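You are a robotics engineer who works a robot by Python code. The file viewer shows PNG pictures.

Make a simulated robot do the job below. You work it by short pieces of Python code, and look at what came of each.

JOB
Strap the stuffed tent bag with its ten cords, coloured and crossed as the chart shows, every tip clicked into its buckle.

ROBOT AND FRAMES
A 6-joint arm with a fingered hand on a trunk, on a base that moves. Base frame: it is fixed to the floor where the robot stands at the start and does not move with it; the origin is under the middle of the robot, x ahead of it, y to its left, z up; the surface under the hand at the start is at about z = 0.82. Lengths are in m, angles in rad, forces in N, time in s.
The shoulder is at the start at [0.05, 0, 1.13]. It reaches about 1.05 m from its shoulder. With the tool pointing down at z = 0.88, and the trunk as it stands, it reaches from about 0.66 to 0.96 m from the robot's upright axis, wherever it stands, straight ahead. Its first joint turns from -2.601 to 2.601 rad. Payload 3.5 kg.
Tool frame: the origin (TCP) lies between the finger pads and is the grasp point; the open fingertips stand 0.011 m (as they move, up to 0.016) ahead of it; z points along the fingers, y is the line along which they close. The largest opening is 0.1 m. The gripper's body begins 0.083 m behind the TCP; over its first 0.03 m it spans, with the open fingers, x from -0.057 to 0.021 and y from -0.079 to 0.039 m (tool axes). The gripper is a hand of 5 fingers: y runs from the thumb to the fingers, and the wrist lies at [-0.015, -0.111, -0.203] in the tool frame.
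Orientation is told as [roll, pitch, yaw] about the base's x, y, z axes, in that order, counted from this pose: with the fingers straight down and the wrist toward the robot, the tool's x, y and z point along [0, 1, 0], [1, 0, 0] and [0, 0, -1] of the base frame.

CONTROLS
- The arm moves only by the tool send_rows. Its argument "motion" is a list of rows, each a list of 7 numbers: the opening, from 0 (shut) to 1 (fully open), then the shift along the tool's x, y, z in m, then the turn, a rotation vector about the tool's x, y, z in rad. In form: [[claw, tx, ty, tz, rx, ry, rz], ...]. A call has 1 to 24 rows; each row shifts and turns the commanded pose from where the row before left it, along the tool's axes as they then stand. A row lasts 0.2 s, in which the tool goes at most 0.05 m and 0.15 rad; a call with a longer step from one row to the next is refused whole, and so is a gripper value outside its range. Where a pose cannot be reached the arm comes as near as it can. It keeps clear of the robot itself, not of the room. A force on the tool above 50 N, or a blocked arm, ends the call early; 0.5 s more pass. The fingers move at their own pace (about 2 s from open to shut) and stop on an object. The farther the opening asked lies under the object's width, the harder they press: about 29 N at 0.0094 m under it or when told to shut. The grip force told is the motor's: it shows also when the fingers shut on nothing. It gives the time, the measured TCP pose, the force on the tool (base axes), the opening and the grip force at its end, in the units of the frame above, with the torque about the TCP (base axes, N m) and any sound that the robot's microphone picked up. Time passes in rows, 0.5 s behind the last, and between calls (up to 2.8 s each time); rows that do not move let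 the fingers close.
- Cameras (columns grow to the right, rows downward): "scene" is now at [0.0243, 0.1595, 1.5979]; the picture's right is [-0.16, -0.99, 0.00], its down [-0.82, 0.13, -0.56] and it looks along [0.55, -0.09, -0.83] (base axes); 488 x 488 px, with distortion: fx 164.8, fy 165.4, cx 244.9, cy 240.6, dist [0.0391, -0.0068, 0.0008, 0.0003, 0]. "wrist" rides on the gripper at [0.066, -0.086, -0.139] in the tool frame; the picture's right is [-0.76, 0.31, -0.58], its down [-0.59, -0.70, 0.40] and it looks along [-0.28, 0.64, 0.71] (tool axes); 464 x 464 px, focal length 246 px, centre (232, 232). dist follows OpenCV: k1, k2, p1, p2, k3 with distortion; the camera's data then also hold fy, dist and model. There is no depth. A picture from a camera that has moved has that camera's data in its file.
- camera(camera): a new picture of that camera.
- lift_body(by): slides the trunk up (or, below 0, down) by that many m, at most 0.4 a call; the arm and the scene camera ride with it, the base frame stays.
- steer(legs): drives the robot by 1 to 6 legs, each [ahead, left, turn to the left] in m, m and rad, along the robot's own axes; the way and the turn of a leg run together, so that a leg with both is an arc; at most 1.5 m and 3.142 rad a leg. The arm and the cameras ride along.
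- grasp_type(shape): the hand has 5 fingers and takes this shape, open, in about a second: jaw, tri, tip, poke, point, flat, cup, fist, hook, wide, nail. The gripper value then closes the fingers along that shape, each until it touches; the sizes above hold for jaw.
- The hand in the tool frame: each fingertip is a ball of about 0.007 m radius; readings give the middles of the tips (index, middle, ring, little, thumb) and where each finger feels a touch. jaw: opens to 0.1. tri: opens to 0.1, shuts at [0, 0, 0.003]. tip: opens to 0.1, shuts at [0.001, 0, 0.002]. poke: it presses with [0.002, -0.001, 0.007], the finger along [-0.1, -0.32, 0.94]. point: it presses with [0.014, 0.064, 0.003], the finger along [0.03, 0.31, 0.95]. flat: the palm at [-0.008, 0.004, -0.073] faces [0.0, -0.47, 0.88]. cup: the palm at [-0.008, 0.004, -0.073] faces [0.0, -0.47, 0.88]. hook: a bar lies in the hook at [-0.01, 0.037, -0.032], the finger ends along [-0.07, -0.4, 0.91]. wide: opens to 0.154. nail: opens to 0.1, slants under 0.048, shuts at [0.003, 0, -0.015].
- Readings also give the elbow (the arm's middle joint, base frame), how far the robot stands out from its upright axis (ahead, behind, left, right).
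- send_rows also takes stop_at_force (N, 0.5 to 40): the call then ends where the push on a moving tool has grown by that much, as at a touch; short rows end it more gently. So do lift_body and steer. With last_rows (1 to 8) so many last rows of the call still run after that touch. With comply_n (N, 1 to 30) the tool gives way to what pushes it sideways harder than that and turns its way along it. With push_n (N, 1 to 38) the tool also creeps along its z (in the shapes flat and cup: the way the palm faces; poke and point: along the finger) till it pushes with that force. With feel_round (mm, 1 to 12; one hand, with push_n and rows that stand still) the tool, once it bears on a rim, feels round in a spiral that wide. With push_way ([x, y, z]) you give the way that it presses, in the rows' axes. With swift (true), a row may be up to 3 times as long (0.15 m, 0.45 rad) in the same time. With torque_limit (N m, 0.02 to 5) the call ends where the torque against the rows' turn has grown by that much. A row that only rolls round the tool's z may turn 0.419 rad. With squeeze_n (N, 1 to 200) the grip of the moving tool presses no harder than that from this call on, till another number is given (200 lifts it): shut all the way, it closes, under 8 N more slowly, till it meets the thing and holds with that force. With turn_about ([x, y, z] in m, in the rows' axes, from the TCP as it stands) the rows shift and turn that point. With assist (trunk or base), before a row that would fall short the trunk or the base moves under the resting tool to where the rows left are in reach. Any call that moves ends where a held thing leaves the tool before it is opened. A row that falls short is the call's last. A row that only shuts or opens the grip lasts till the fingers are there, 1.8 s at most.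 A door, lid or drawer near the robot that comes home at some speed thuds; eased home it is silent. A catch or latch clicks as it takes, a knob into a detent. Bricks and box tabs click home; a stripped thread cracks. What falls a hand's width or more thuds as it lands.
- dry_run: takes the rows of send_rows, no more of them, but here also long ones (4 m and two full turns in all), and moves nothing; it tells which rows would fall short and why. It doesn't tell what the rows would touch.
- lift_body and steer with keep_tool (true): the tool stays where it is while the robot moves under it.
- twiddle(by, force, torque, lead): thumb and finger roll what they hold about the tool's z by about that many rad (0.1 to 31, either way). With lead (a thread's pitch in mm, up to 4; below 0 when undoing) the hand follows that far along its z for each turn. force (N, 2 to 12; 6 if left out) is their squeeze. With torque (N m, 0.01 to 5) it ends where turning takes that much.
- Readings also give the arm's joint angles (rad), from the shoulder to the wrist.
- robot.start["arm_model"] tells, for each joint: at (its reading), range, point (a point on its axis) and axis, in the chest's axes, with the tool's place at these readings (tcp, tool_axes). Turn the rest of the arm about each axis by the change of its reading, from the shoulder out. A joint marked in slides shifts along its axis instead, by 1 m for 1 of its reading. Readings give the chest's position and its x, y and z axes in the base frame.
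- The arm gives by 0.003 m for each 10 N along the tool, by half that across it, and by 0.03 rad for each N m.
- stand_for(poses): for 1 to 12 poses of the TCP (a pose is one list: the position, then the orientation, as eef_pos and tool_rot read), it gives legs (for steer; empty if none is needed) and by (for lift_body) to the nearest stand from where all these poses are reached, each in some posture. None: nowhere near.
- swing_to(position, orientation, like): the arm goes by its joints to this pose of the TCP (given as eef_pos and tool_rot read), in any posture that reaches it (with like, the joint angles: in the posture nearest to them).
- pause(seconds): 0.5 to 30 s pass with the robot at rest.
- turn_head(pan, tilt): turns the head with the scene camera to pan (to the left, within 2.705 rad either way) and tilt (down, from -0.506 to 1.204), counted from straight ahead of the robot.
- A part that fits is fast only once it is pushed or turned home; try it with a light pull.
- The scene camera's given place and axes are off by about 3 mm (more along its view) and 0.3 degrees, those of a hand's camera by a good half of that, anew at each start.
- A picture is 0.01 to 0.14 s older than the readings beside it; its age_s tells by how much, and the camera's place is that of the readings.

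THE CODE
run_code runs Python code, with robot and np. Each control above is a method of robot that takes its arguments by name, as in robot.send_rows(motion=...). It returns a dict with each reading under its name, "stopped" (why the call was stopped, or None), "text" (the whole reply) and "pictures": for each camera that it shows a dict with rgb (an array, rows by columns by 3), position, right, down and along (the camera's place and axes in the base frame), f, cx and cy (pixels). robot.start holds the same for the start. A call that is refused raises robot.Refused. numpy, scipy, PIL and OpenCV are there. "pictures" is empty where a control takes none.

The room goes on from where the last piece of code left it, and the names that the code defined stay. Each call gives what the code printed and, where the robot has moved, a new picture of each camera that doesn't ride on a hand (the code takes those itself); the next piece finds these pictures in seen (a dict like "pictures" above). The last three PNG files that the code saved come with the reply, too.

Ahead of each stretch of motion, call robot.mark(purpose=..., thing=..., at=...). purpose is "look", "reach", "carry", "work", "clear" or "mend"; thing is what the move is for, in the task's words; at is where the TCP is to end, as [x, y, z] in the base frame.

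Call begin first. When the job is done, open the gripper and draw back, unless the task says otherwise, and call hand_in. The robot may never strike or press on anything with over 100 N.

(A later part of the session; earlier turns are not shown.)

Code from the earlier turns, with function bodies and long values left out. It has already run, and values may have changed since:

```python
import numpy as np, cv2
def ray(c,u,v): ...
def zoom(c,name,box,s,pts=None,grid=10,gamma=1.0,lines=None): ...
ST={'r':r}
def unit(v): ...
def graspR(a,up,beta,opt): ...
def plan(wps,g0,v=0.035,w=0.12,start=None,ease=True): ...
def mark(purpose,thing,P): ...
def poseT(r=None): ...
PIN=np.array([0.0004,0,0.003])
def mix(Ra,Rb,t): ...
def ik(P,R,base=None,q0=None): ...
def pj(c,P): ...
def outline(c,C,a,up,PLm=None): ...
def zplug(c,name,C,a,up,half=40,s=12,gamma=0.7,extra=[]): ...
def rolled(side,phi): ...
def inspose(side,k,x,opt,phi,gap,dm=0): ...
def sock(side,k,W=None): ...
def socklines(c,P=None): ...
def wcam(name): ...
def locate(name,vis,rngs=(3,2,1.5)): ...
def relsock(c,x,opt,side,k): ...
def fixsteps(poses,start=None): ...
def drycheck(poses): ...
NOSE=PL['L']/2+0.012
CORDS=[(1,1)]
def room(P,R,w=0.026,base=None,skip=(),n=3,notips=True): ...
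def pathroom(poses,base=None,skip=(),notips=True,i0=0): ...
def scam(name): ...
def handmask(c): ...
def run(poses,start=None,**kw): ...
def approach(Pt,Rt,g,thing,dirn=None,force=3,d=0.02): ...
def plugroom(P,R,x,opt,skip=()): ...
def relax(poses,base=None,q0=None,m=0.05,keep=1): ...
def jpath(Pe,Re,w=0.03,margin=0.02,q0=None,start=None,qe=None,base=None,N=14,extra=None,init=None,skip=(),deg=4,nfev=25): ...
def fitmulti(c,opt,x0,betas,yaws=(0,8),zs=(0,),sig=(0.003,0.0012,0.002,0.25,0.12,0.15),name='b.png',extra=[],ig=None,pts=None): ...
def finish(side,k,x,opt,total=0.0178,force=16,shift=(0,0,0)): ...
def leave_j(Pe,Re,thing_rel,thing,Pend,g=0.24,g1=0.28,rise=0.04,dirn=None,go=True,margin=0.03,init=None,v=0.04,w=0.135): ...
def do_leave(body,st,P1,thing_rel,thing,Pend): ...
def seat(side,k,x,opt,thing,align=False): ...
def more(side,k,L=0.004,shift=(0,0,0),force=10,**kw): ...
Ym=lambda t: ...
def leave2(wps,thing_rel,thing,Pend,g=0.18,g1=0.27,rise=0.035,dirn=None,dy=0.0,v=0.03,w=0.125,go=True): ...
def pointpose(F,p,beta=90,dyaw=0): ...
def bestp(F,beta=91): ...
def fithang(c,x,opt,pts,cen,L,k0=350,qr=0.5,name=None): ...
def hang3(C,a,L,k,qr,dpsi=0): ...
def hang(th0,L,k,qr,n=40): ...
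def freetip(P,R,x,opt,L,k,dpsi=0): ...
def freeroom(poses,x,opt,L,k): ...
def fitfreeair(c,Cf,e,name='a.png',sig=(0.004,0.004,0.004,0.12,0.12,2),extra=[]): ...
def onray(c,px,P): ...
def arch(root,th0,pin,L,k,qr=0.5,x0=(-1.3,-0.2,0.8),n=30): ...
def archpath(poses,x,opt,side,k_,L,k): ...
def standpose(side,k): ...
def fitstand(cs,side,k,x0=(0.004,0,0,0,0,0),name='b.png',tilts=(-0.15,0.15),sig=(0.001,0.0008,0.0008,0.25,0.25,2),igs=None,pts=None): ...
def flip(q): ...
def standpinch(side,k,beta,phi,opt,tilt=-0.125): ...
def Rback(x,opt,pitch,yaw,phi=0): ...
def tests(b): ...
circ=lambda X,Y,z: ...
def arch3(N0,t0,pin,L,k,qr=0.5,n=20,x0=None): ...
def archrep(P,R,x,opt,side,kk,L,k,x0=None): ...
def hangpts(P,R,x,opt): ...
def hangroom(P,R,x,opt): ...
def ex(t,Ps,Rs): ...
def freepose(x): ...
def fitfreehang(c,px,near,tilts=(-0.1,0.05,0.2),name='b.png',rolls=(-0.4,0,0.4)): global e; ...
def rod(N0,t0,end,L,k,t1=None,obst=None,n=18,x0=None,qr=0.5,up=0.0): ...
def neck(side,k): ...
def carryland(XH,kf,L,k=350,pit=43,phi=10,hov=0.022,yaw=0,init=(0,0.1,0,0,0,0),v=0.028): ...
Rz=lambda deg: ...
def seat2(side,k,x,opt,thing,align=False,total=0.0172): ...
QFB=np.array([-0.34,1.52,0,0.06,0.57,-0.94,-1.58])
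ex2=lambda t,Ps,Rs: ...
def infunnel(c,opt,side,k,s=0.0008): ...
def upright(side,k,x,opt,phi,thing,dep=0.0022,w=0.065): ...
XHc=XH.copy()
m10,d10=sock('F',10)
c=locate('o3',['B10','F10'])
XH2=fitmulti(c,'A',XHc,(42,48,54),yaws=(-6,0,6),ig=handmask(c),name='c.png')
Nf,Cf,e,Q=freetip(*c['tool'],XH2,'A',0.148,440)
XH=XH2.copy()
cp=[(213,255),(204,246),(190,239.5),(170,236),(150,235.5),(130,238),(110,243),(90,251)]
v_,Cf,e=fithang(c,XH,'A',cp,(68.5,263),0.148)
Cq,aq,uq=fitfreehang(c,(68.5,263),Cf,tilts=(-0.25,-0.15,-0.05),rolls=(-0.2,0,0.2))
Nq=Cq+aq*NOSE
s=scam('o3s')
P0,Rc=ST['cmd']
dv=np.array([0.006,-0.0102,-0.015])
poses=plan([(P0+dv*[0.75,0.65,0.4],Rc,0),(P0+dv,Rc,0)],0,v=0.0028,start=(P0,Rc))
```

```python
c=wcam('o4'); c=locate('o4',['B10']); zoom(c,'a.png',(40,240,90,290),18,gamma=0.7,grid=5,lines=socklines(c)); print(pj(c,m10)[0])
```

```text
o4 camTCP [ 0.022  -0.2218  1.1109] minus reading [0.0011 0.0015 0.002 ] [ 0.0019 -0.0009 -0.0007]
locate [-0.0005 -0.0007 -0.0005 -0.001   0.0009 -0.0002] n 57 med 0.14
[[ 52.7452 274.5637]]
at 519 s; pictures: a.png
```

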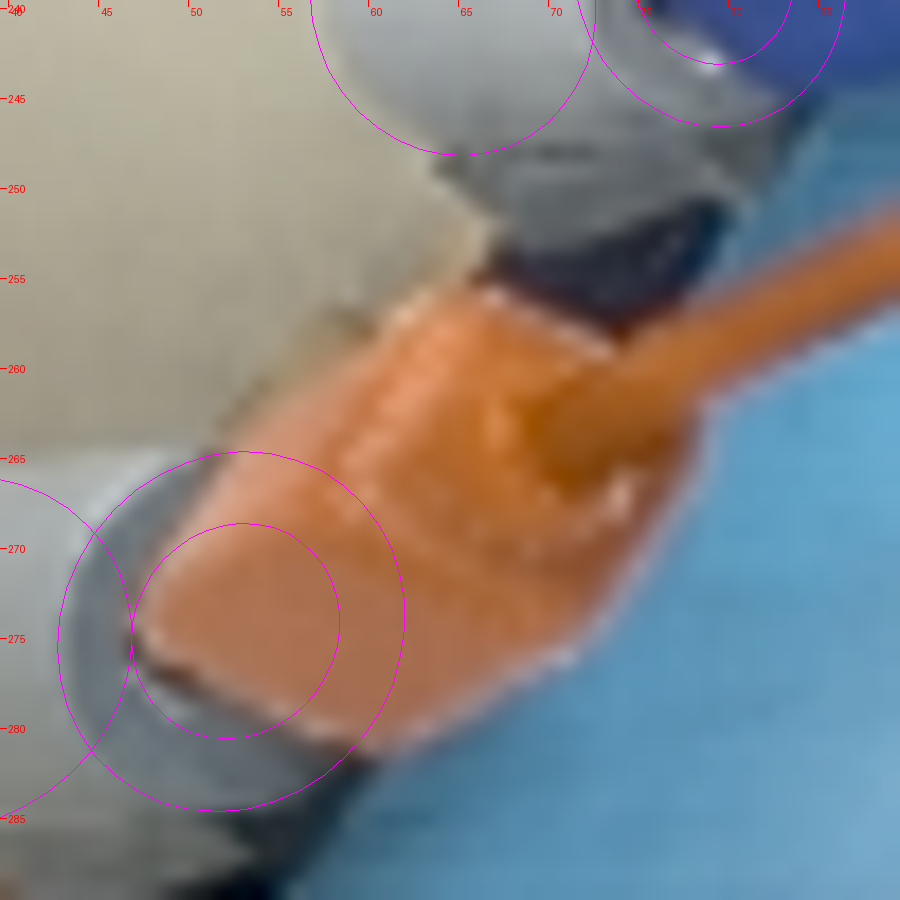

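```python
c=wcam('o5'); c=locate('o5',['B10'])
Cq,aq,uq=fitfreehang(c,(68.5,263.5),Cf+dv,tilts=(-0.25,-0.15,-0.05),rolls=(-0.2,0,0.2)); Nq=Cq+aq*NOSE; print('pin rel',Nq-m10,pj(c,m10)[0])
s=scam('o5s'); zoom(s,'a.png',(195,205,220,233),32,lines=socklines(s)+outline(s,Cq,aq,uq))
```

```text
o5 camTCP [ 0.022  -0.2218  1.1109] minus reading [0.0011 0.0015 0.002 ] [ 0.0019 -0.0009 -0.0007]
locate [-0.0005 -0.0007 -0.0005 -0.001   0.0009 -0.0002] n 57 med 0.13
-9.9 [-0.0714 -0.2105  1.001 ] [-0.1029  0.0801 -0.9915] pin px [ 58.4 274.3] -8.0
-9.5 [-0.0715 -0.2105  1.0003] [-0.1131  0.0049 -0.9936] pin px [ 56.7 276.1] -8.0
-8.9 [-0.0714 -0.2085  1.0017] [-0.1249  0.3396 -0.9322] pin px [ 63.4 266. ] -2.0
pin rel [ 0.004  -0.0005  0.0066] [[ 52.7413 274.5811]]
at 519 s; pictures: b.png, a.png
```

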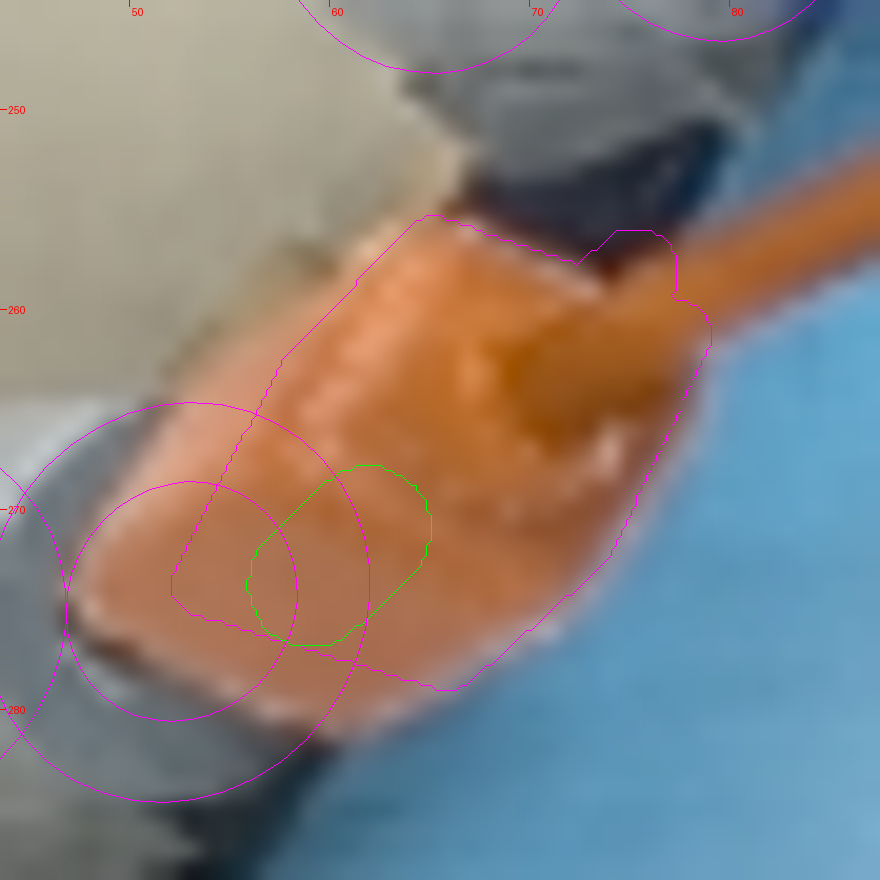

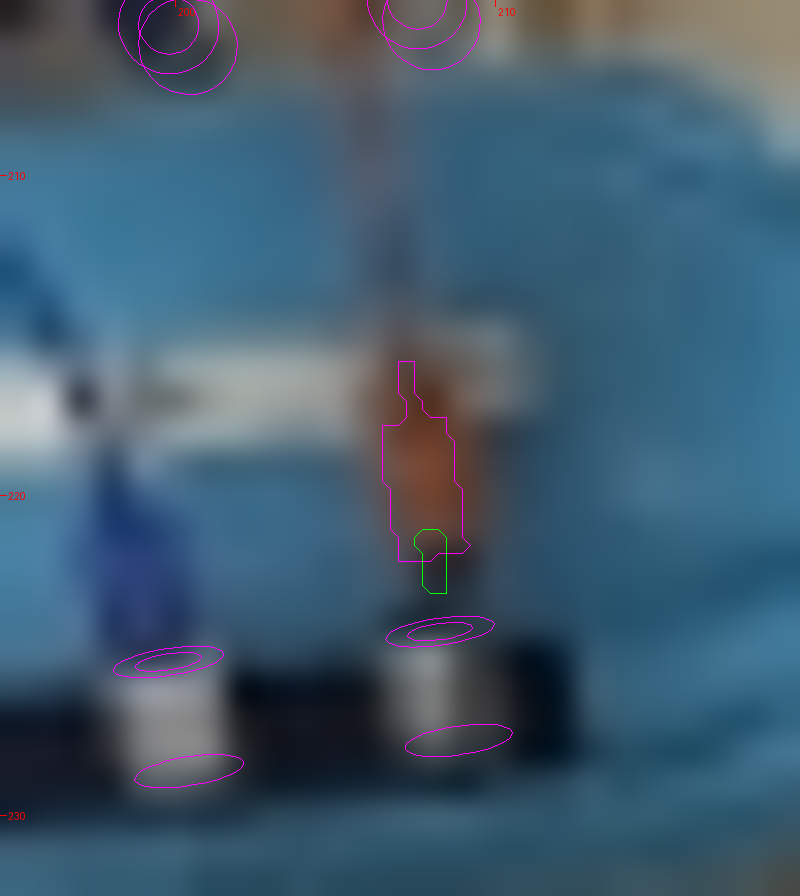

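```python
Cq,aq,uq=fitfreehang(c,(63,268.5),Cf+dv,tilts=(-0.25,-0.15),rolls=(-0.1,0.1)); Nq=Cq+aq*NOSE; pp=pj(c,Nq)[0][0]; print('pin rel',Nq-m10,pp)
o_,dr=ray(c,*pp); hit=o_+dr*((m10-o_)@d10)/(dr@d10); print('ray hits mouth plane at',hit-m10)
lat=m10-hit; P0,Rc=ST['cmd']
W=[lat*0.35,lat*0.7+dr*0.0007,lat+dr*0.002,lat+dr*0.004,lat+dr*0.006,lat+dr*0.0075+d10*0.0008,lat+dr*0.0085+d10*0.0025,lat+dr*0.0092+d10*0.0045,lat+dr*0.0096+d10*0.0062]
assert np.linalg.norm(lat)<0.006
r=run([(P0+w_,Rc,0) for w_ in W],start=(P0,Rc))
```

```text
-13.7 [-0.0724 -0.2141  1.0048] [-0.2416 -0.093  -0.9659] pin px [ 49.2 277.7] -7.0
-13.7 [-0.0724 -0.2141  1.0049] [-0.2423 -0.093  -0.9657] pin px [ 49.2 277.7] -7.0
-13.4 [-0.0724 -0.2141  1.0049] [-0.2411 -0.0899 -0.9663] pin px [ 49.2 277.6] -6.0
pin rel [-0.0002 -0.0081  0.011 ] [ 49.1836 277.6775]
ray hits mouth plane at [-0.0008 -0.0041  0.0006]
  >> touch: [[0.0013, 0.01, 0.0032], -, -, -, [0.0001, -0.0041, 0.0031]]
t 521.0 P [ 0.0177 -0.2138  1.0953] z [ 0.04  0.13 -0.99] y [0.14 0.98 0.13] F(T) [-0.1  0.3 -0.1] w 0.0091 gf 9.3 q [-0.18, 1.68, 0.0, 0.2, 0.73, -1.4, -1.27]
at 521 s; pictures: scene, b.png
```

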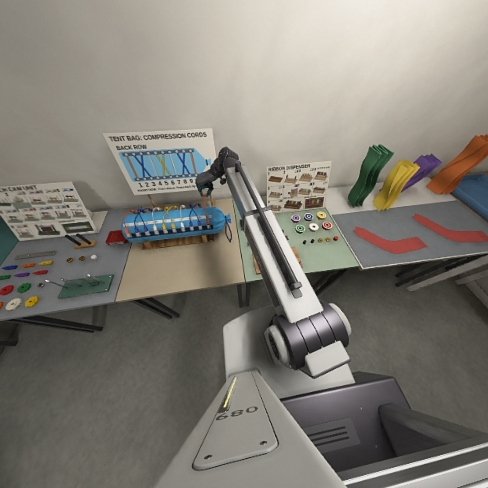

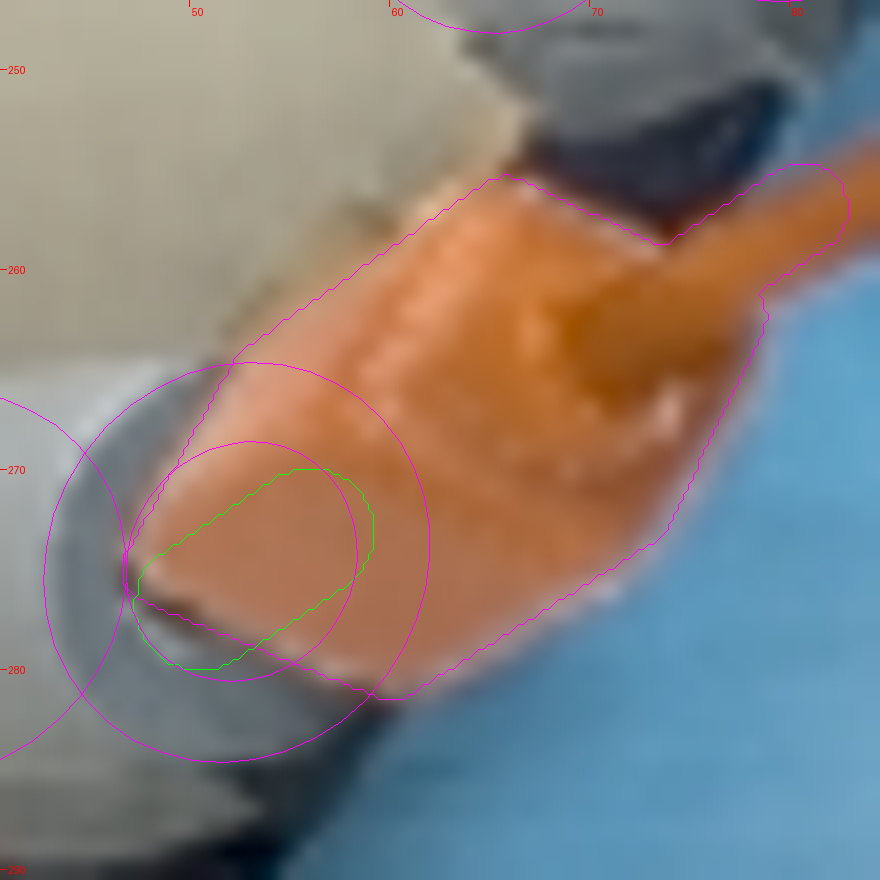

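```python
c=wcam('o6'); c=locate('o6',['B10']); uv=pj(c,m10+[0.003,0,0.02])[0][0]; print(uv)
Cq,aq,uq=fitfreehang(c,tuple(uv),m10+[0.003,0,0.02],tilts=(-0.3,-0.15,0),rolls=(-0.2,0,0.2)); Nq=Cq+aq*NOSE; print('pin rel',Nq-m10, pj(c,m10)[0])
zoom(c,'a.png',(40,248,90,293),18,gamma=0.6,grid=5)
```

```text
o6 camTCP [ 0.0172 -0.2141  1.096 ] minus reading [-0.0005 -0.0003  0.0007] [ 0.0014  0.0009 -0.0005]
locate [ 0.0005 -0.0005  0.0002 -0.0005 -0.0006 -0.0005] n 55 med 0.15
[ 62.9328 271.1237]
-13.8 [-0.0748 -0.2086  0.9927] [-0.2738 -0.1731 -0.9461] pin px [ 47.  281.2] -18.0
-11.9 [-0.0748 -0.2101  0.9961] [-0.2653 -0.0872 -0.9602] pin px [ 48.4 279.5] -5.0
-11.9 [-0.0748 -0.21    0.9959] [-0.2639 -0.0919 -0.9602] pin px [ 48.4 279.7] -6.0
pin rel [-0.0034 -0.0046 -0.0006] [[ 54.5218 278.1433]]
at 521 s; pictures: b.png, a.png
```

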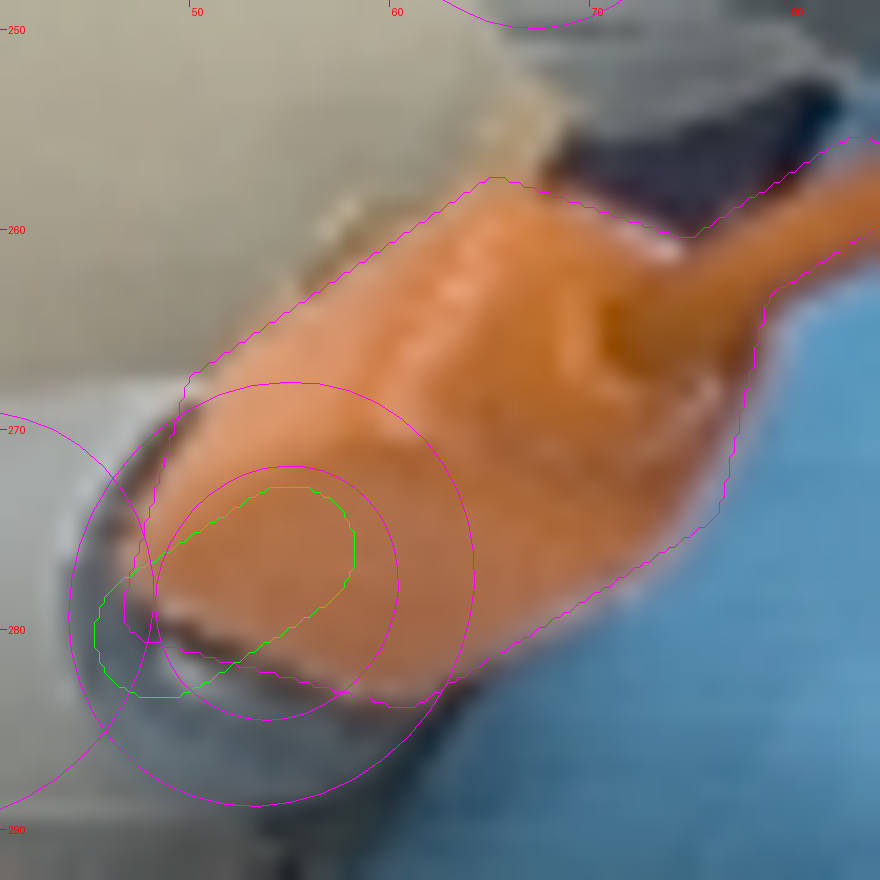

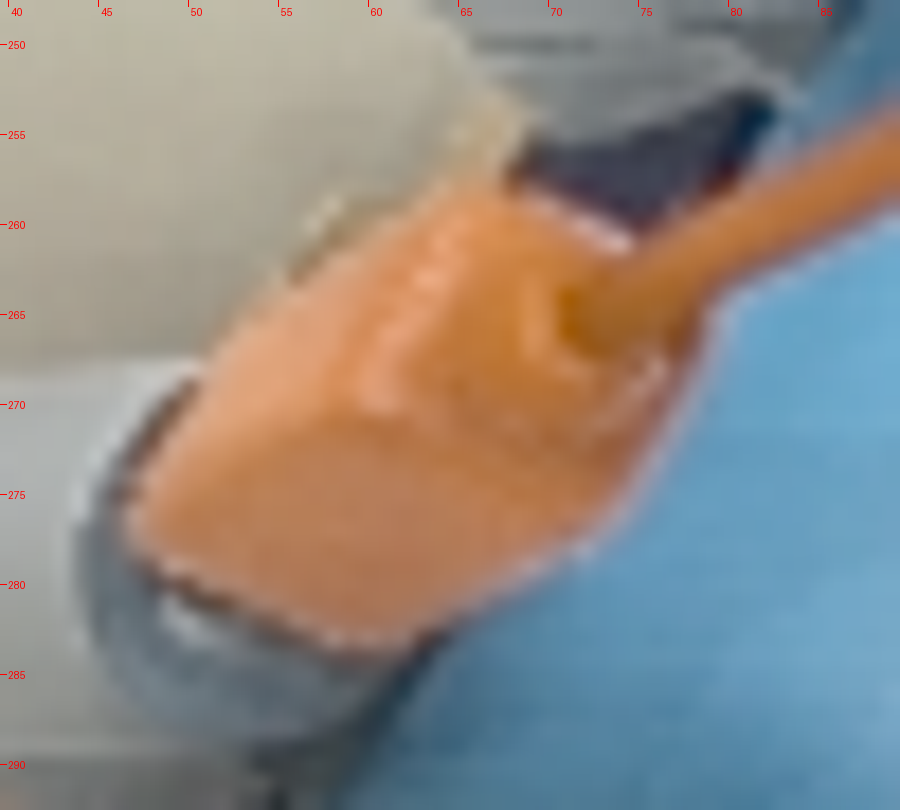

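```python
XH2=fitmulti(c,'A',XH,(43,48,53),yaws=(-4,2),ig=handmask(c),name=None); print(XH2[:3],np.degrees(XH2[3:])); XH=XH2.copy()
P0,Rc=poseT(); mB,dB=sock('B',10)
for ph in (15,18,21,24):
    o=[]
    for gap in (0.015,-0.0135):
        P2,R2=inspose('B',10,XH,'A',ph,gap); q,ok=ik(P2,R2); o+=[ok,q[3:].round(3)]
    print(ph,o,room(P2,R2,0.009,n=3,notips=False))
Pi,Ri=inspose('B',10,XH,'A',21,0.005)
wps=[(np.array([0.046,-0.213,1.062]),mix(Rc,Ri,0.45),0),(Pi-dB*0.014+[0.004,0,0.003],Ri,0),(Pi,Ri,0)]
poses=fixsteps(relax(plan(wps,0,v=0.0095))); cl=pathroom(poses,notips=False); print([plugroom(P,R,XH,'A') for P,R,g in poses[-5:]]); archpath(poses[::2],XH,'A','F',10,0.148,400) if False else None
v=None
for P,R,g in poses[1::3]+poses[-1:]: v=archrep(P,R,XH,'A','F',10,0.148,400,x0=v)
drycheck(poses)
```

```text
-13.7 [0.0005 0.0021 0.0044] [49.3 -1.5  3.4] nose [-0.0173  0.0015  0.0197]
   -13.5 [0.0005 0.0022 0.0045] [49.3 -1.4  3.1] nose [-0.0173  0.0016  0.0198]
   -13.5 [0.0006 0.0022 0.0044] [49.2 -1.3  3.6] nose [-0.0172  0.0016  0.0198]
   -13.5 [0.0005 0.0022 0.0045] [49.4 -1.5  3.6] nose [-0.0173  0.0016  0.0198]
efit [ 0.0005  0.0022  0.0045  0.86   -0.0251  0.0607] +- [0.0005 0.0007 0.001  0.0175 0.0242 0.0432] cost 3.2 n 42
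[0.0005 0.0022 0.0045] [49.2754 -1.4395  3.4795]
15 [False, array([ 0.29 ,  0.818, -1.528, -1.214]), False, array([ 0.308,  0.819, -1.511, -1.238])] [(0.003, 'index', 'B10'), (0.003, 'thumb', 'B10'), (0.004, 'thumb', 'bag')]
18 [True, array([ 0.283,  0.848, -1.496, -1.2  ]), True, array([ 0.3  ,  0.85 , -1.479, -1.224])] [(0.003, 'index', 'B10'), (0.003, 'thumb', 'B10'), (0.003, 'thumb', 'bag')]
21 [True, array([ 0.276,  0.878, -1.462, -1.186]), True, array([ 0.293,  0.88 , -1.446, -1.21 ])] [(0.002, 'thumb', 'bag'), (0.003, 'index', 'B10'), (0.003, 'thumb', 'B10')]
24 [True, array([ 0.268,  0.907, -1.428, -1.173]), True, array([ 0.285,  0.911, -1.412, -1.198])] [(0.001, 'thumb', 'bag'), (0.003, 'index', 'B10'), (0.003, 'thumb', 'B10')]
room [((0.006, 'thumb', 'bag'), 12), ((0.008, 'thumb', 'bag'), 11), ((0.013, 'thumb', 'bag'), 10)]
[(0.0295, 'bag'), (0.0228, 'bag'), (0.016, 'B10'), (0.009, 'B10'), (0.005, 'B10')]
[ 0.029 -0.214  1.086] plug tilt radial -22 lateral -1 | force 0.48 off-axis 22 | top 1.100, Y at top -0.209
[ 0.045 -0.213  1.064] plug tilt radial -17 lateral -1 | force 0.98 off-axis 16 | top 1.083, Y at top -0.208
[ 0.053 -0.212  1.038] plug tilt radial -17 lateral -1 | force 1.38 off-axis 9 | top 1.067, Y at top -0.207
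[ 0.059 -0.211  1.01 ] plug tilt radial -12 lateral -0 | force 1.58 off-axis 2 | top 1.052, Y at top -0.208
[ 0.062 -0.211  0.999] plug tilt radial -9 lateral -0 | force 1.65 off-axis 1 | top 1.046, Y at top -0.208
rows 13 bad [] slide 0.208 0.282 J6 -1.46 -1.4 J5 0.73 0.88 J7 -1.26 -1.18
every row is in reach
at 521 s; pictures: scene
```

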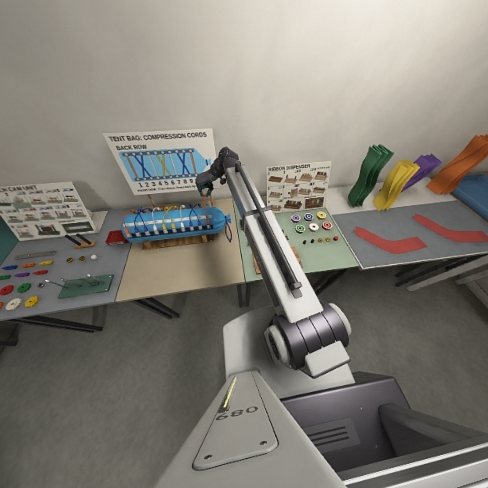

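```python
mark('carry','orange cord, back tip to buckle 10',Pi); r=run(poses)
c=wcam('o7'); zoom(c,'a.png',(0,0,464,464),2,lines=socklines(c))
XH2=fitmulti(c,'A',XH,(44,49,54),yaws=(-4,2,8),ig=handmask(c),extra=socklines(c)); print(XH2[:3],np.degrees(XH2[3:])); relsock(c,XH2,'A','B',10); relsock(c,XH,'A','B',10)
s=scam('o7s'); zoom(s,'c.png',(185,195,225,235),22,lines=socklines(s))
```

```text
>> touch: [[0.0008, 0.0079, 0.003], -, -, -, [0.0007, -0.006, 0.0033]]
t 524.3 P [ 0.0629 -0.2102  0.997 ] z [-0.22  0.24 -0.94] y [0.23 0.95 0.19] F(T) [-0.1  0.4  0.1] w 0.0072 gf 8.9 q [-0.13, 1.51, 0.0, 0.28, 0.88, -1.46, -1.2]
o7 camTCP [ 0.0616 -0.21    0.9961] minus reading [-0.0012  0.0002 -0.0009] [-0.0002  0.0004 -0.0008]
   -12.5 [-0.      0.0012  0.0049] [47.7  1.8  1.8] nose [-0.0174  0.0019  0.0207]
   -12.4 [-0.      0.0011  0.0049] [47.8  1.7  1.8] nose [-0.0174  0.0018  0.0207]
   -12.1 [-0.0001  0.0012  0.005 ] [47.8  1.9  1.6] nose [-0.0175  0.0019  0.0207]
   -12.1 [-0.0001  0.0012  0.0049] [47.8  1.9  1.5] nose [-0.0175  0.002   0.0207]
efit [-0.      0.0012  0.0049  0.8349  0.0314  0.0294] +- [0.0005 0.0007 0.0011 0.0181 0.0246 0.0361] cost 2.7 n 37
[-0.      0.0012  0.0049] [47.8356  1.8019  1.6831]
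nose: depth -0.0024 radial -0.0020 lateral(Y) 0.0017; axis err radial -0.3 lateral 3.6 deg
nose: depth -0.0030 radial -0.0015 lateral(Y) 0.0013; axis err radial -0.0 lateral 0.1 deg
at 524 s; pictures: scene, a.png, b.png, c.png
```

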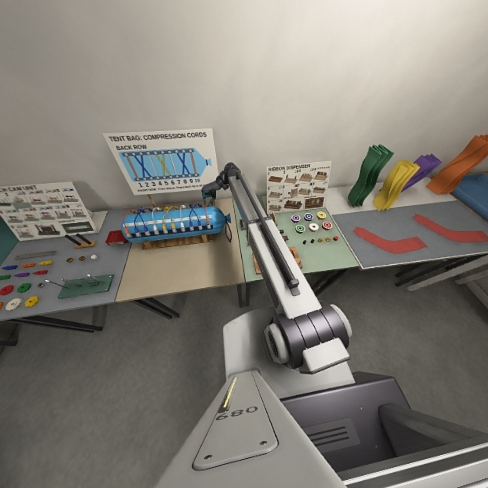

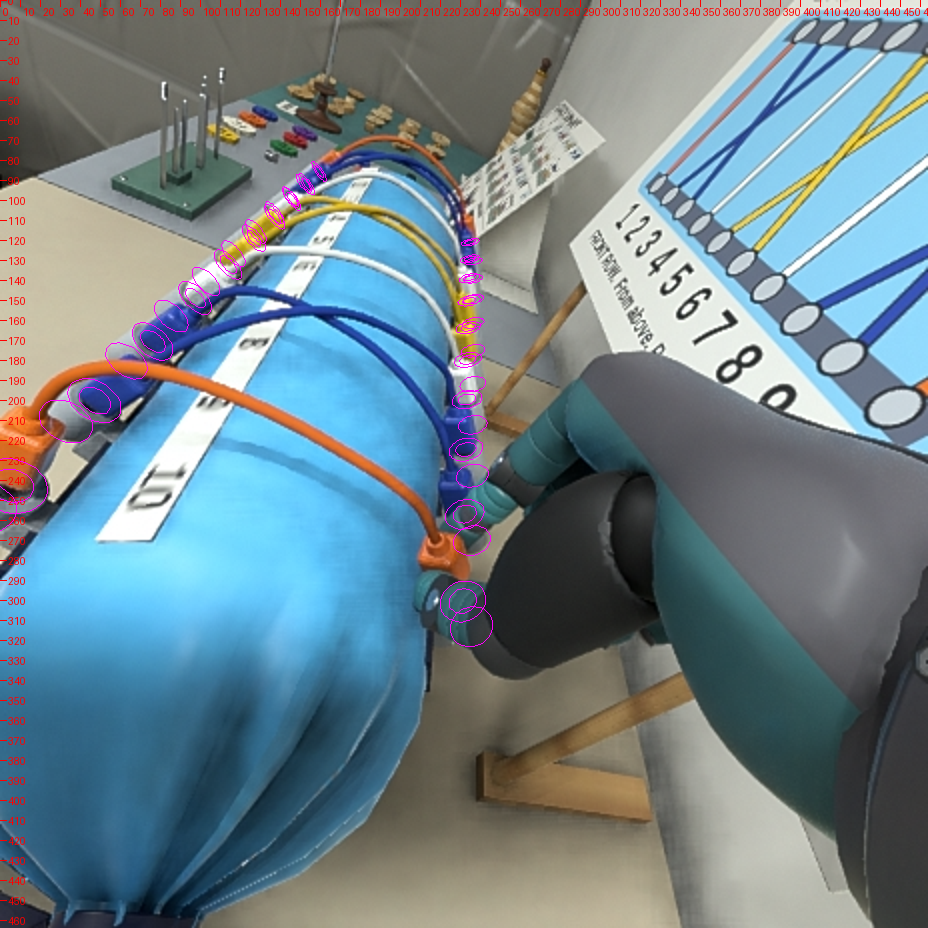

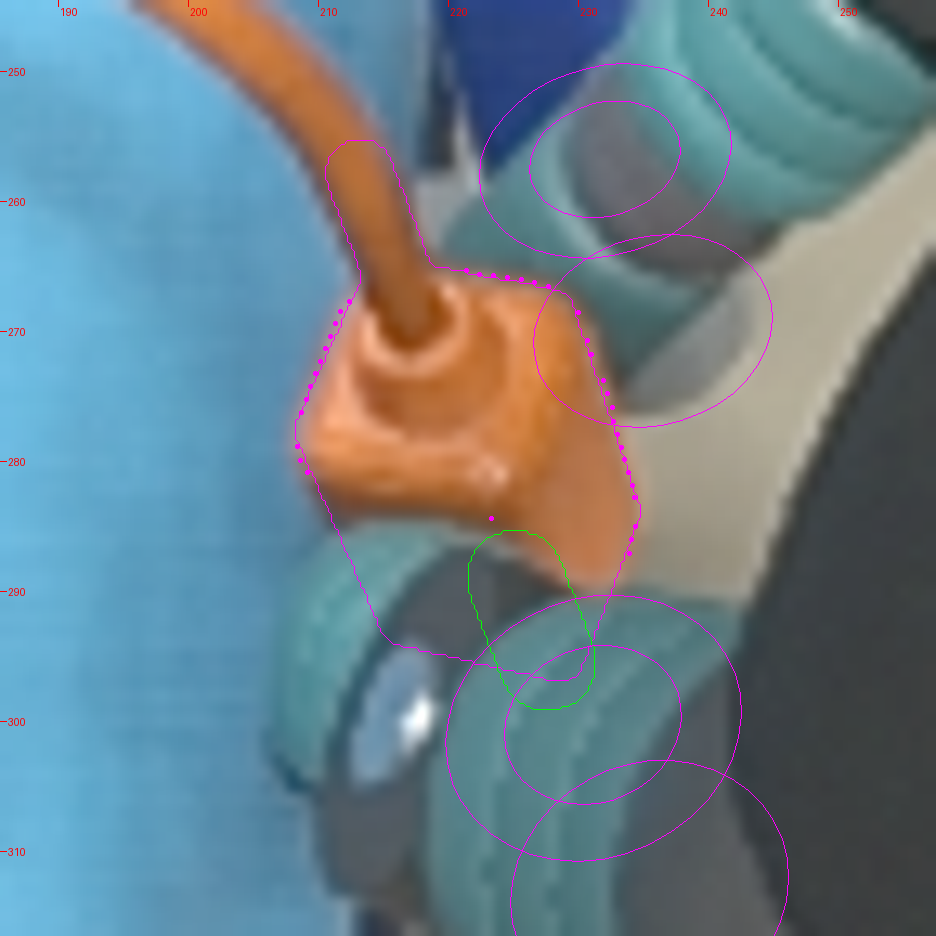

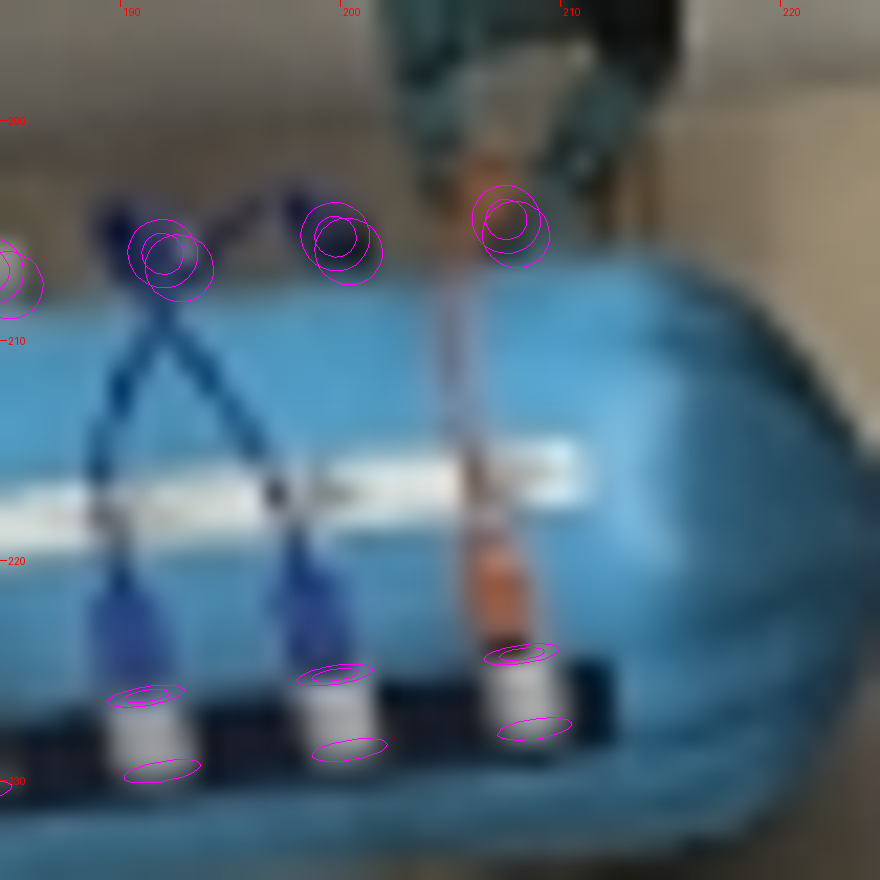

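```python
XH=XH2*0.65+XH*0.35; print(poseT()[0]); r=seat2('B',10,XH,'A','orange cord, back tip into buckle 10',total=0.0183); print(r['fingertips'])
```

```text
[ 0.0616 -0.21    0.9961]
rows 4 bad [] slide 0.284 0.288 J6 -1.46 -1.45 J5 0.88 0.88 J7 -1.2 -1.2
  >> touch: [[0.0029, 0.0095, 0.0029], -, -, -, [0.0024, -0.0051, 0.0029]]
t 525.6 P [ 0.0681 -0.2129  0.9931] z [-0.22  0.24 -0.94] y [0.23 0.95 0.19] F(T) [-0.1 -1.6  2.6] w 0.0097 gf 16.6 q [-0.13, 1.51, 0.0, 0.29, 0.88, -1.46, -1.21]
depth 0.0035
  >> touch: [[0.0012, 0.0089, 0.0035], -, -, -, [0.0015, -0.0045, 0.0032]]
  >> heard: snap
t 527.6 P [ 0.0739 -0.2116  0.9858] z [-0.22  0.25 -0.94] y [0.23 0.95 0.19] F(T) [-6.6  2.3  8.9] w 0.007 gf 19.9 q [-0.13, 1.5, 0.0, 0.3, 0.89, -1.45, -1.22]
depth 0.0128
[[0.0006, 0.0129, 0.0027], [-0.0085, -0.0153, -0.05], [-0.0237, -0.0196, -0.0551], [-0.0319, -0.017, -0.0628], [0.0019, -0.0096, 0.0032]]
at 528 s; pictures: scene
```

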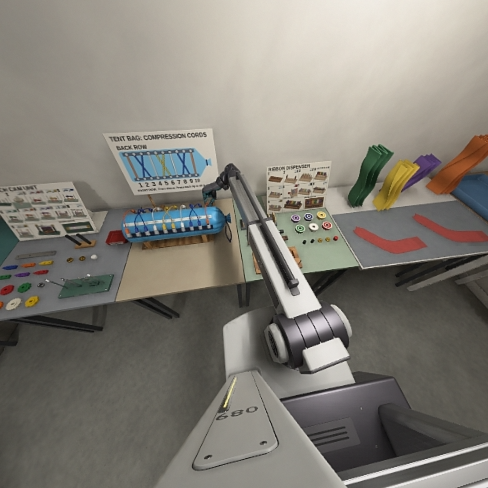

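```python
fS=standpose('F',10); xs=np.array([0.0035,0,0,-0.1,-0.05,0]); C,a,up=fS(xs); Rg=graspR(a,rolled('F',0),62,'B'); Pg=C-a*0.003-Rg@PIN
Pe=Pg+unit(-Rg[:,2]+[0,0,0.5])*0.045; print(Pe,ik(Pe,Rg,None,QFB),ik(Pg,Rg,None,QFB))
CORDS.append((10,10))
P0,Rc=poseT(); st=ST['cmd']; Pa=P0+Rc[:,1]*0.0012-dB*0.001; P1=Pa+np.array([0.002,0,0.05]); R1=mix(Rc,Rg,0.04)
PR=jpath(Pe,Rg,w=0.024,margin=0.035,start=(P1,R1),qe=QFB,extra=ex2,N=14,deg=4)
body=fixsteps(plan([(P,R,0.2) for P,R in PR],0.2,v=0.031,w=0.125,start=(Pa,Rc)),(Pa,Rc)); body=[(P,R,0.25) for i,(P,R,_) in enumerate(body)]
for P,R,g in body: print(P.round(3),room(P,R,g/10,n=2,notips=False))
CORDS.remove((10,10)); ok=drycheck(body)
```

```text
[-0.0854 -0.2061  1.0358] (array([-0.3298,  1.5911,  0.    ,  0.0261,  0.5283, -0.9558, -1.6338]), True) (array([-0.3178,  1.5108,  0.    ,  0.0429,  0.5674, -0.8934, -1.6991]), True)
[ 0.075 -0.21   1.005] [(0.007, 'thumb', 'plugB10'), (0.011, 'index', 'plugB10')]
[ 0.076 -0.21   1.036] [(0.026, 'thumb', 'cord10'), (0.027, 'thumb', 'plugB10')]
[ 0.059 -0.211  1.063] [(0.039, 'thumb', 'cord10'), (0.046, 'index', 'cord10')]
[ 0.036 -0.211  1.083] [(0.052, 'thumb', 'cord10'), (0.057, 'index', 'cord10')]
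[ 0.012 -0.21   1.095] [(0.06, 'thumb', 'cord10'), (0.064, 'index', 'cord10')]
[-0.013 -0.209  1.096] [(0.062, 'thumb', 'cord10'), (0.064, 'index', 'cord10')]
[-0.038 -0.208  1.087] [(0.057, 'thumb', 'cord10'), (0.058, 'index', 'cord10')]
[-0.061 -0.207  1.067] [(0.047, 'thumb', 'cord10'), (0.048, 'index', 'cord10')]
[-0.077 -0.206  1.048] [(0.039, 'thumb', 'cord10'), (0.04, 'index', 'cord10')]
[-0.085 -0.206  1.036] [(0.035, 'index', 'plugF9'), (0.036, 'thumb', 'cord10')]
rows 10 bad [] slide 0.026 0.294 J6 -1.48 -0.96 J5 0.53 0.88 J7 -1.63 -1.18
every row is in reach
at 528 s; pictures: scene
```

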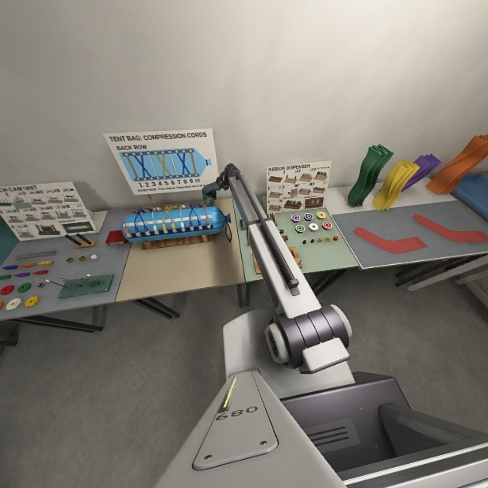

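```python
mark('clear','orange cord, back tip in buckle 10',P1); r=run([(Pa,Rc,0.25),(Pa,Rc,0.25)],start=st); print(r['fingertips'])
mark('reach','orange cord, front tip',Pg); r=run(body,start=(Pa,Rc))
c=wcam('q0'); c=locate('q0',['F10','F9']); xs2=fitstand(c,'F',10,x0=xs,name='b.png'); print(np.degrees(xs2[3:])); zoom(c,'a.png',(0,0,464,464),2,lines=socklines(c))
```

```text
>> touch: [-, -, -, -, [0.0024, -0.0055, 0.0025]]
t 528.7 P [ 0.0755 -0.2116  0.9881] z [-0.22  0.24 -0.94] y [0.23 0.95 0.19] F(T) [-0.8 -0.7  0.1] w 0.0192 gf 0.0 q [-0.13, 1.5, 0.0, 0.3, 0.88, -1.46, -1.21]
[[0.0014, 0.0153, 0.0024], [-0.0085, -0.0153, -0.05], [-0.0237, -0.0196, -0.0551], [-0.0317, -0.0172, -0.0648], [0.0018, -0.0123, 0.0031]]
t 531.3 P [-0.085 -0.206  1.038] z [ 0.55 -0.02 -0.83] y [-0.03  1.   -0.04] F(T) [ 0.3 -0.2 -0.1] w 0.0244 gf 0.1 q [-0.32, 1.6, 0.0, 0.03, 0.53, -0.96, -1.64]
q0 camTCP [-0.0872 -0.2052  1.0375] minus reading [-0.0022  0.0008 -0.0005] [0.0005 0.0021 0.0031]
locate [ 0.0016 -0.0007  0.0009 -0.0001 -0.0015 -0.001 ] n 39 med 0.44
   -26.0 [0.0045 0.0001 0.0009] [-5.3 -2.7] 10.0
   -25.6 [0.0045 0.0001 0.0009] [-4.6 -3. ] 10.1
   -25.4 [0.0045 0.0001 0.0009] [-4.8 -3. ] 9.8
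efit [ 0.0045  0.0001  0.0009 -0.0814 -0.0519  0.1761] +- [0.0002 0.0007 0.0003 0.051  0.0242 0.0242] cost 7.5 n 83
C [-0.0687 -0.206   0.9878] a [-0.4985 -0.0522 -0.8653]
[-4.6653 -2.9728 10.0878]
at 531 s; pictures: scene, b.png, a.png
```

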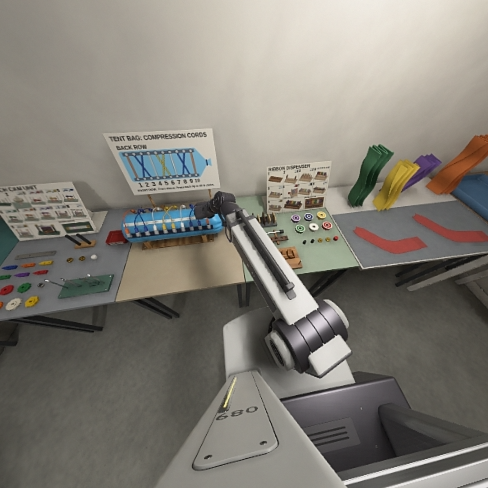

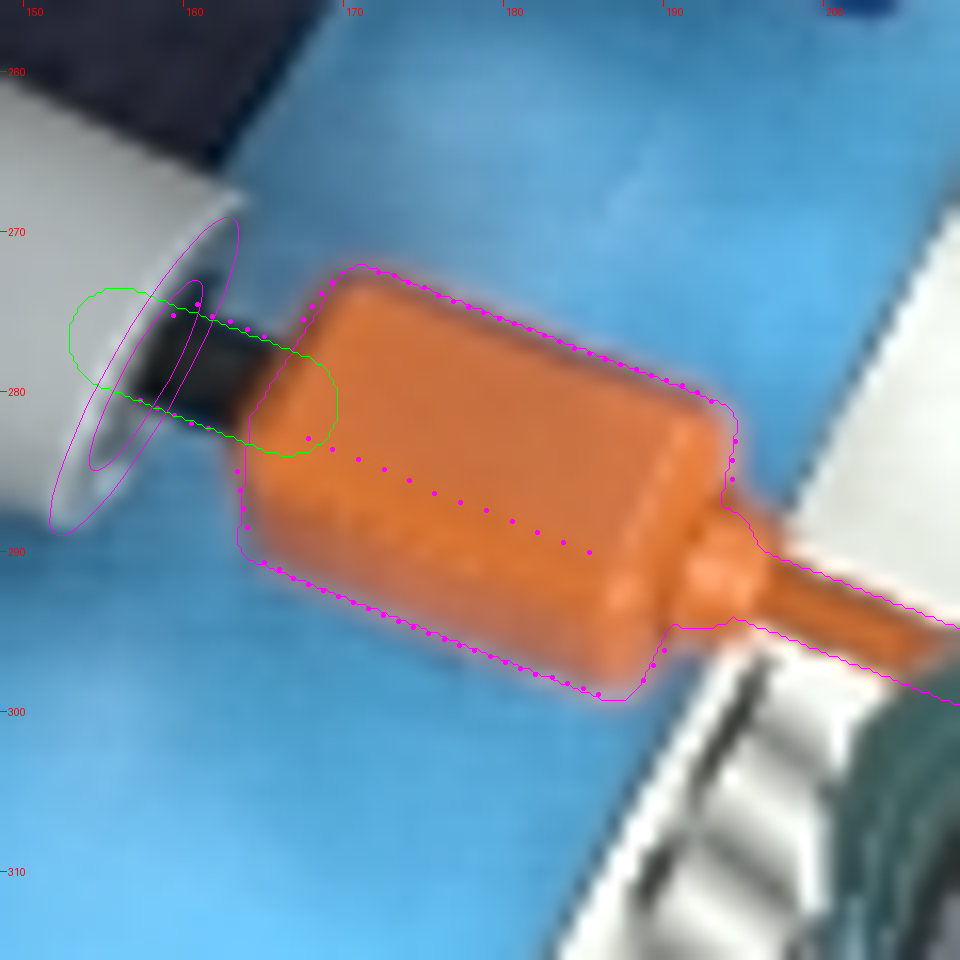

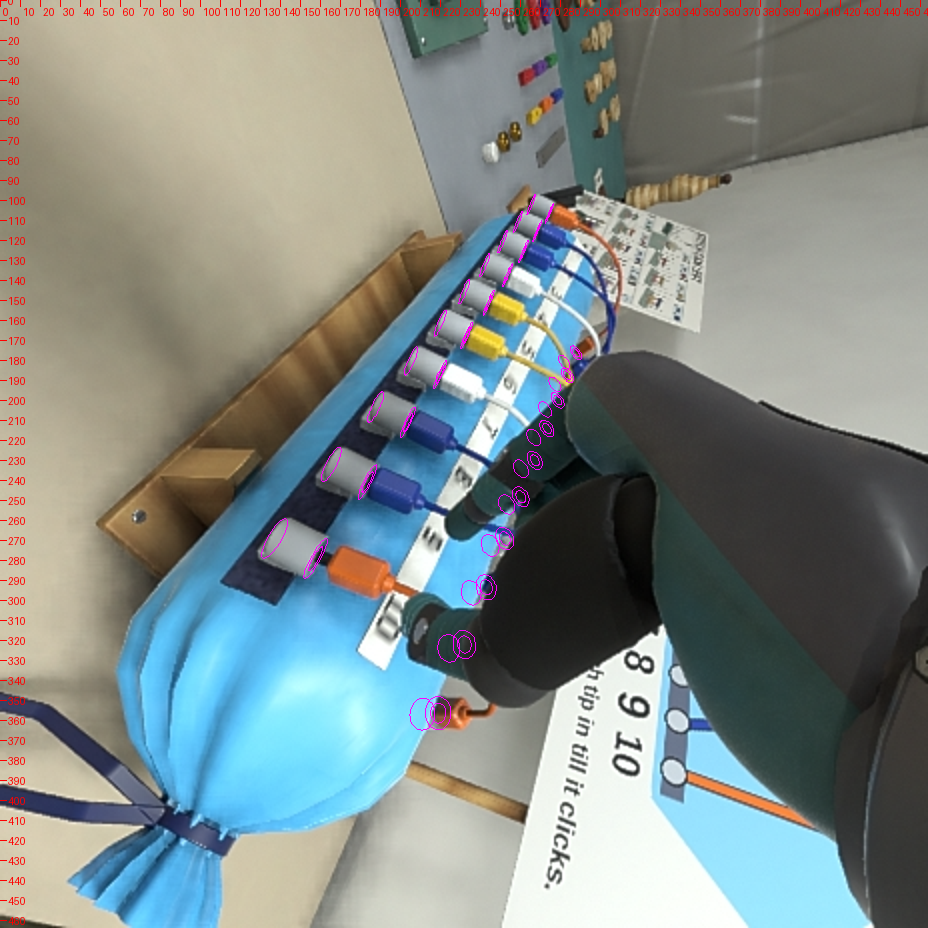

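```python
C,a,up=fS(xs2); C=C+[0,-0.0005,0]; Rg=graspR(a,rolled('F',4),62,'B'); Pg=C-a*0.003-Rg@(PIN+[0,0.0015,-0.0008]); print(ik(Pg,Rg),room(Pg,Rg,0.025,n=3,notips=False))
r=approach(Pg,Rg,0.25,'orange cord, front tip',dirn=unit(-Rg[:,2]+[0,0,0.5]),force=3,d=0.02)
c2=wcam('q1'); c2=locate('q1',['F10','F9']); xs4=fitstand(c2,'F',10,x0=xs2,name='b.png',tilts=(-0.05,0.05),sig=(0.001,0.0008,0.0008,0.1,0.1,0.2)); C,a,up=fS(xs4); Pc,Rcc=c2['tool']; print(np.degrees(xs4[3:]),Rcc.T@(C-Pc),PIN+Rcc.T@a*0.003)
```

```text
(array([-0.341 ,  1.5199,  0.    ,  0.0435,  0.4682, -0.8817, -1.581 ]), True) [(0.007, 'index2', 'plugF9'), (0.007, 'index', 'bag'), (0.009, 'thumb', 'bag')]
[(0.014, 'index', 'plugF9'), (0.013, 'index', 'plugF9'), (0.012, 'index', 'plugF9'), (0.009, 'index2', 'plugF9'), (0.007, 'index2', 'plugF9')]
rows 10 bad [] slide 0.027 0.044 J6 -0.95 -0.88 J5 0.45 0.51 J7 -1.62 -1.55
every row is in reach
t 533.8 P [-0.0682 -0.209   0.9913] z [ 0.53 -0.08 -0.85] y [ 0.03  1.   -0.07] F(T) [-0.   0.5 -0.6] w 0.0244 gf 0.1 q [-0.33, 1.52, 0.0, 0.04, 0.48, -0.89, -1.59]
[[-0.0002, 0.0192, 0.0033], [-0.0088, -0.012, -0.0318], [-0.0244, -0.0167, -0.0413], [-0.0325, -0.0161, -0.0492], [0.0013, -0.0207, 0.003]]
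q1 camTCP [-0.0689 -0.209   0.9922] minus reading [-0.0007  0.0001  0.0009] [ 0.001  -0.0004  0.0014]
locate [ 0.0004 -0.0002  0.0005  0.0001 -0.0004 -0.0003] n 45 med 0.25
   -28.5 [ 0.0041 -0.0003  0.0006] [-8.7 -1.5] 9.2
   -28.5 [ 0.0041 -0.0003  0.0006] [-8.7 -1.5] 9.2
   -28.5 [ 0.0041 -0.0003  0.0006] [-8.7 -1.5] 9.2
efit [ 0.0041 -0.0003  0.0006 -0.1521 -0.0263  0.1601] +- [0.0001 0.0007 0.0003 0.035  0.0172 0.0186] cost 11.5 n 100
C [-0.0697 -0.2069  0.9887] a [-0.4375 -0.0264 -0.8988]
[-8.714  -1.5045  9.1738] [0.0031 0.0026 0.0026] [0.0029 0.0001 0.0046]
at 534 s; pictures: scene, b.png
```

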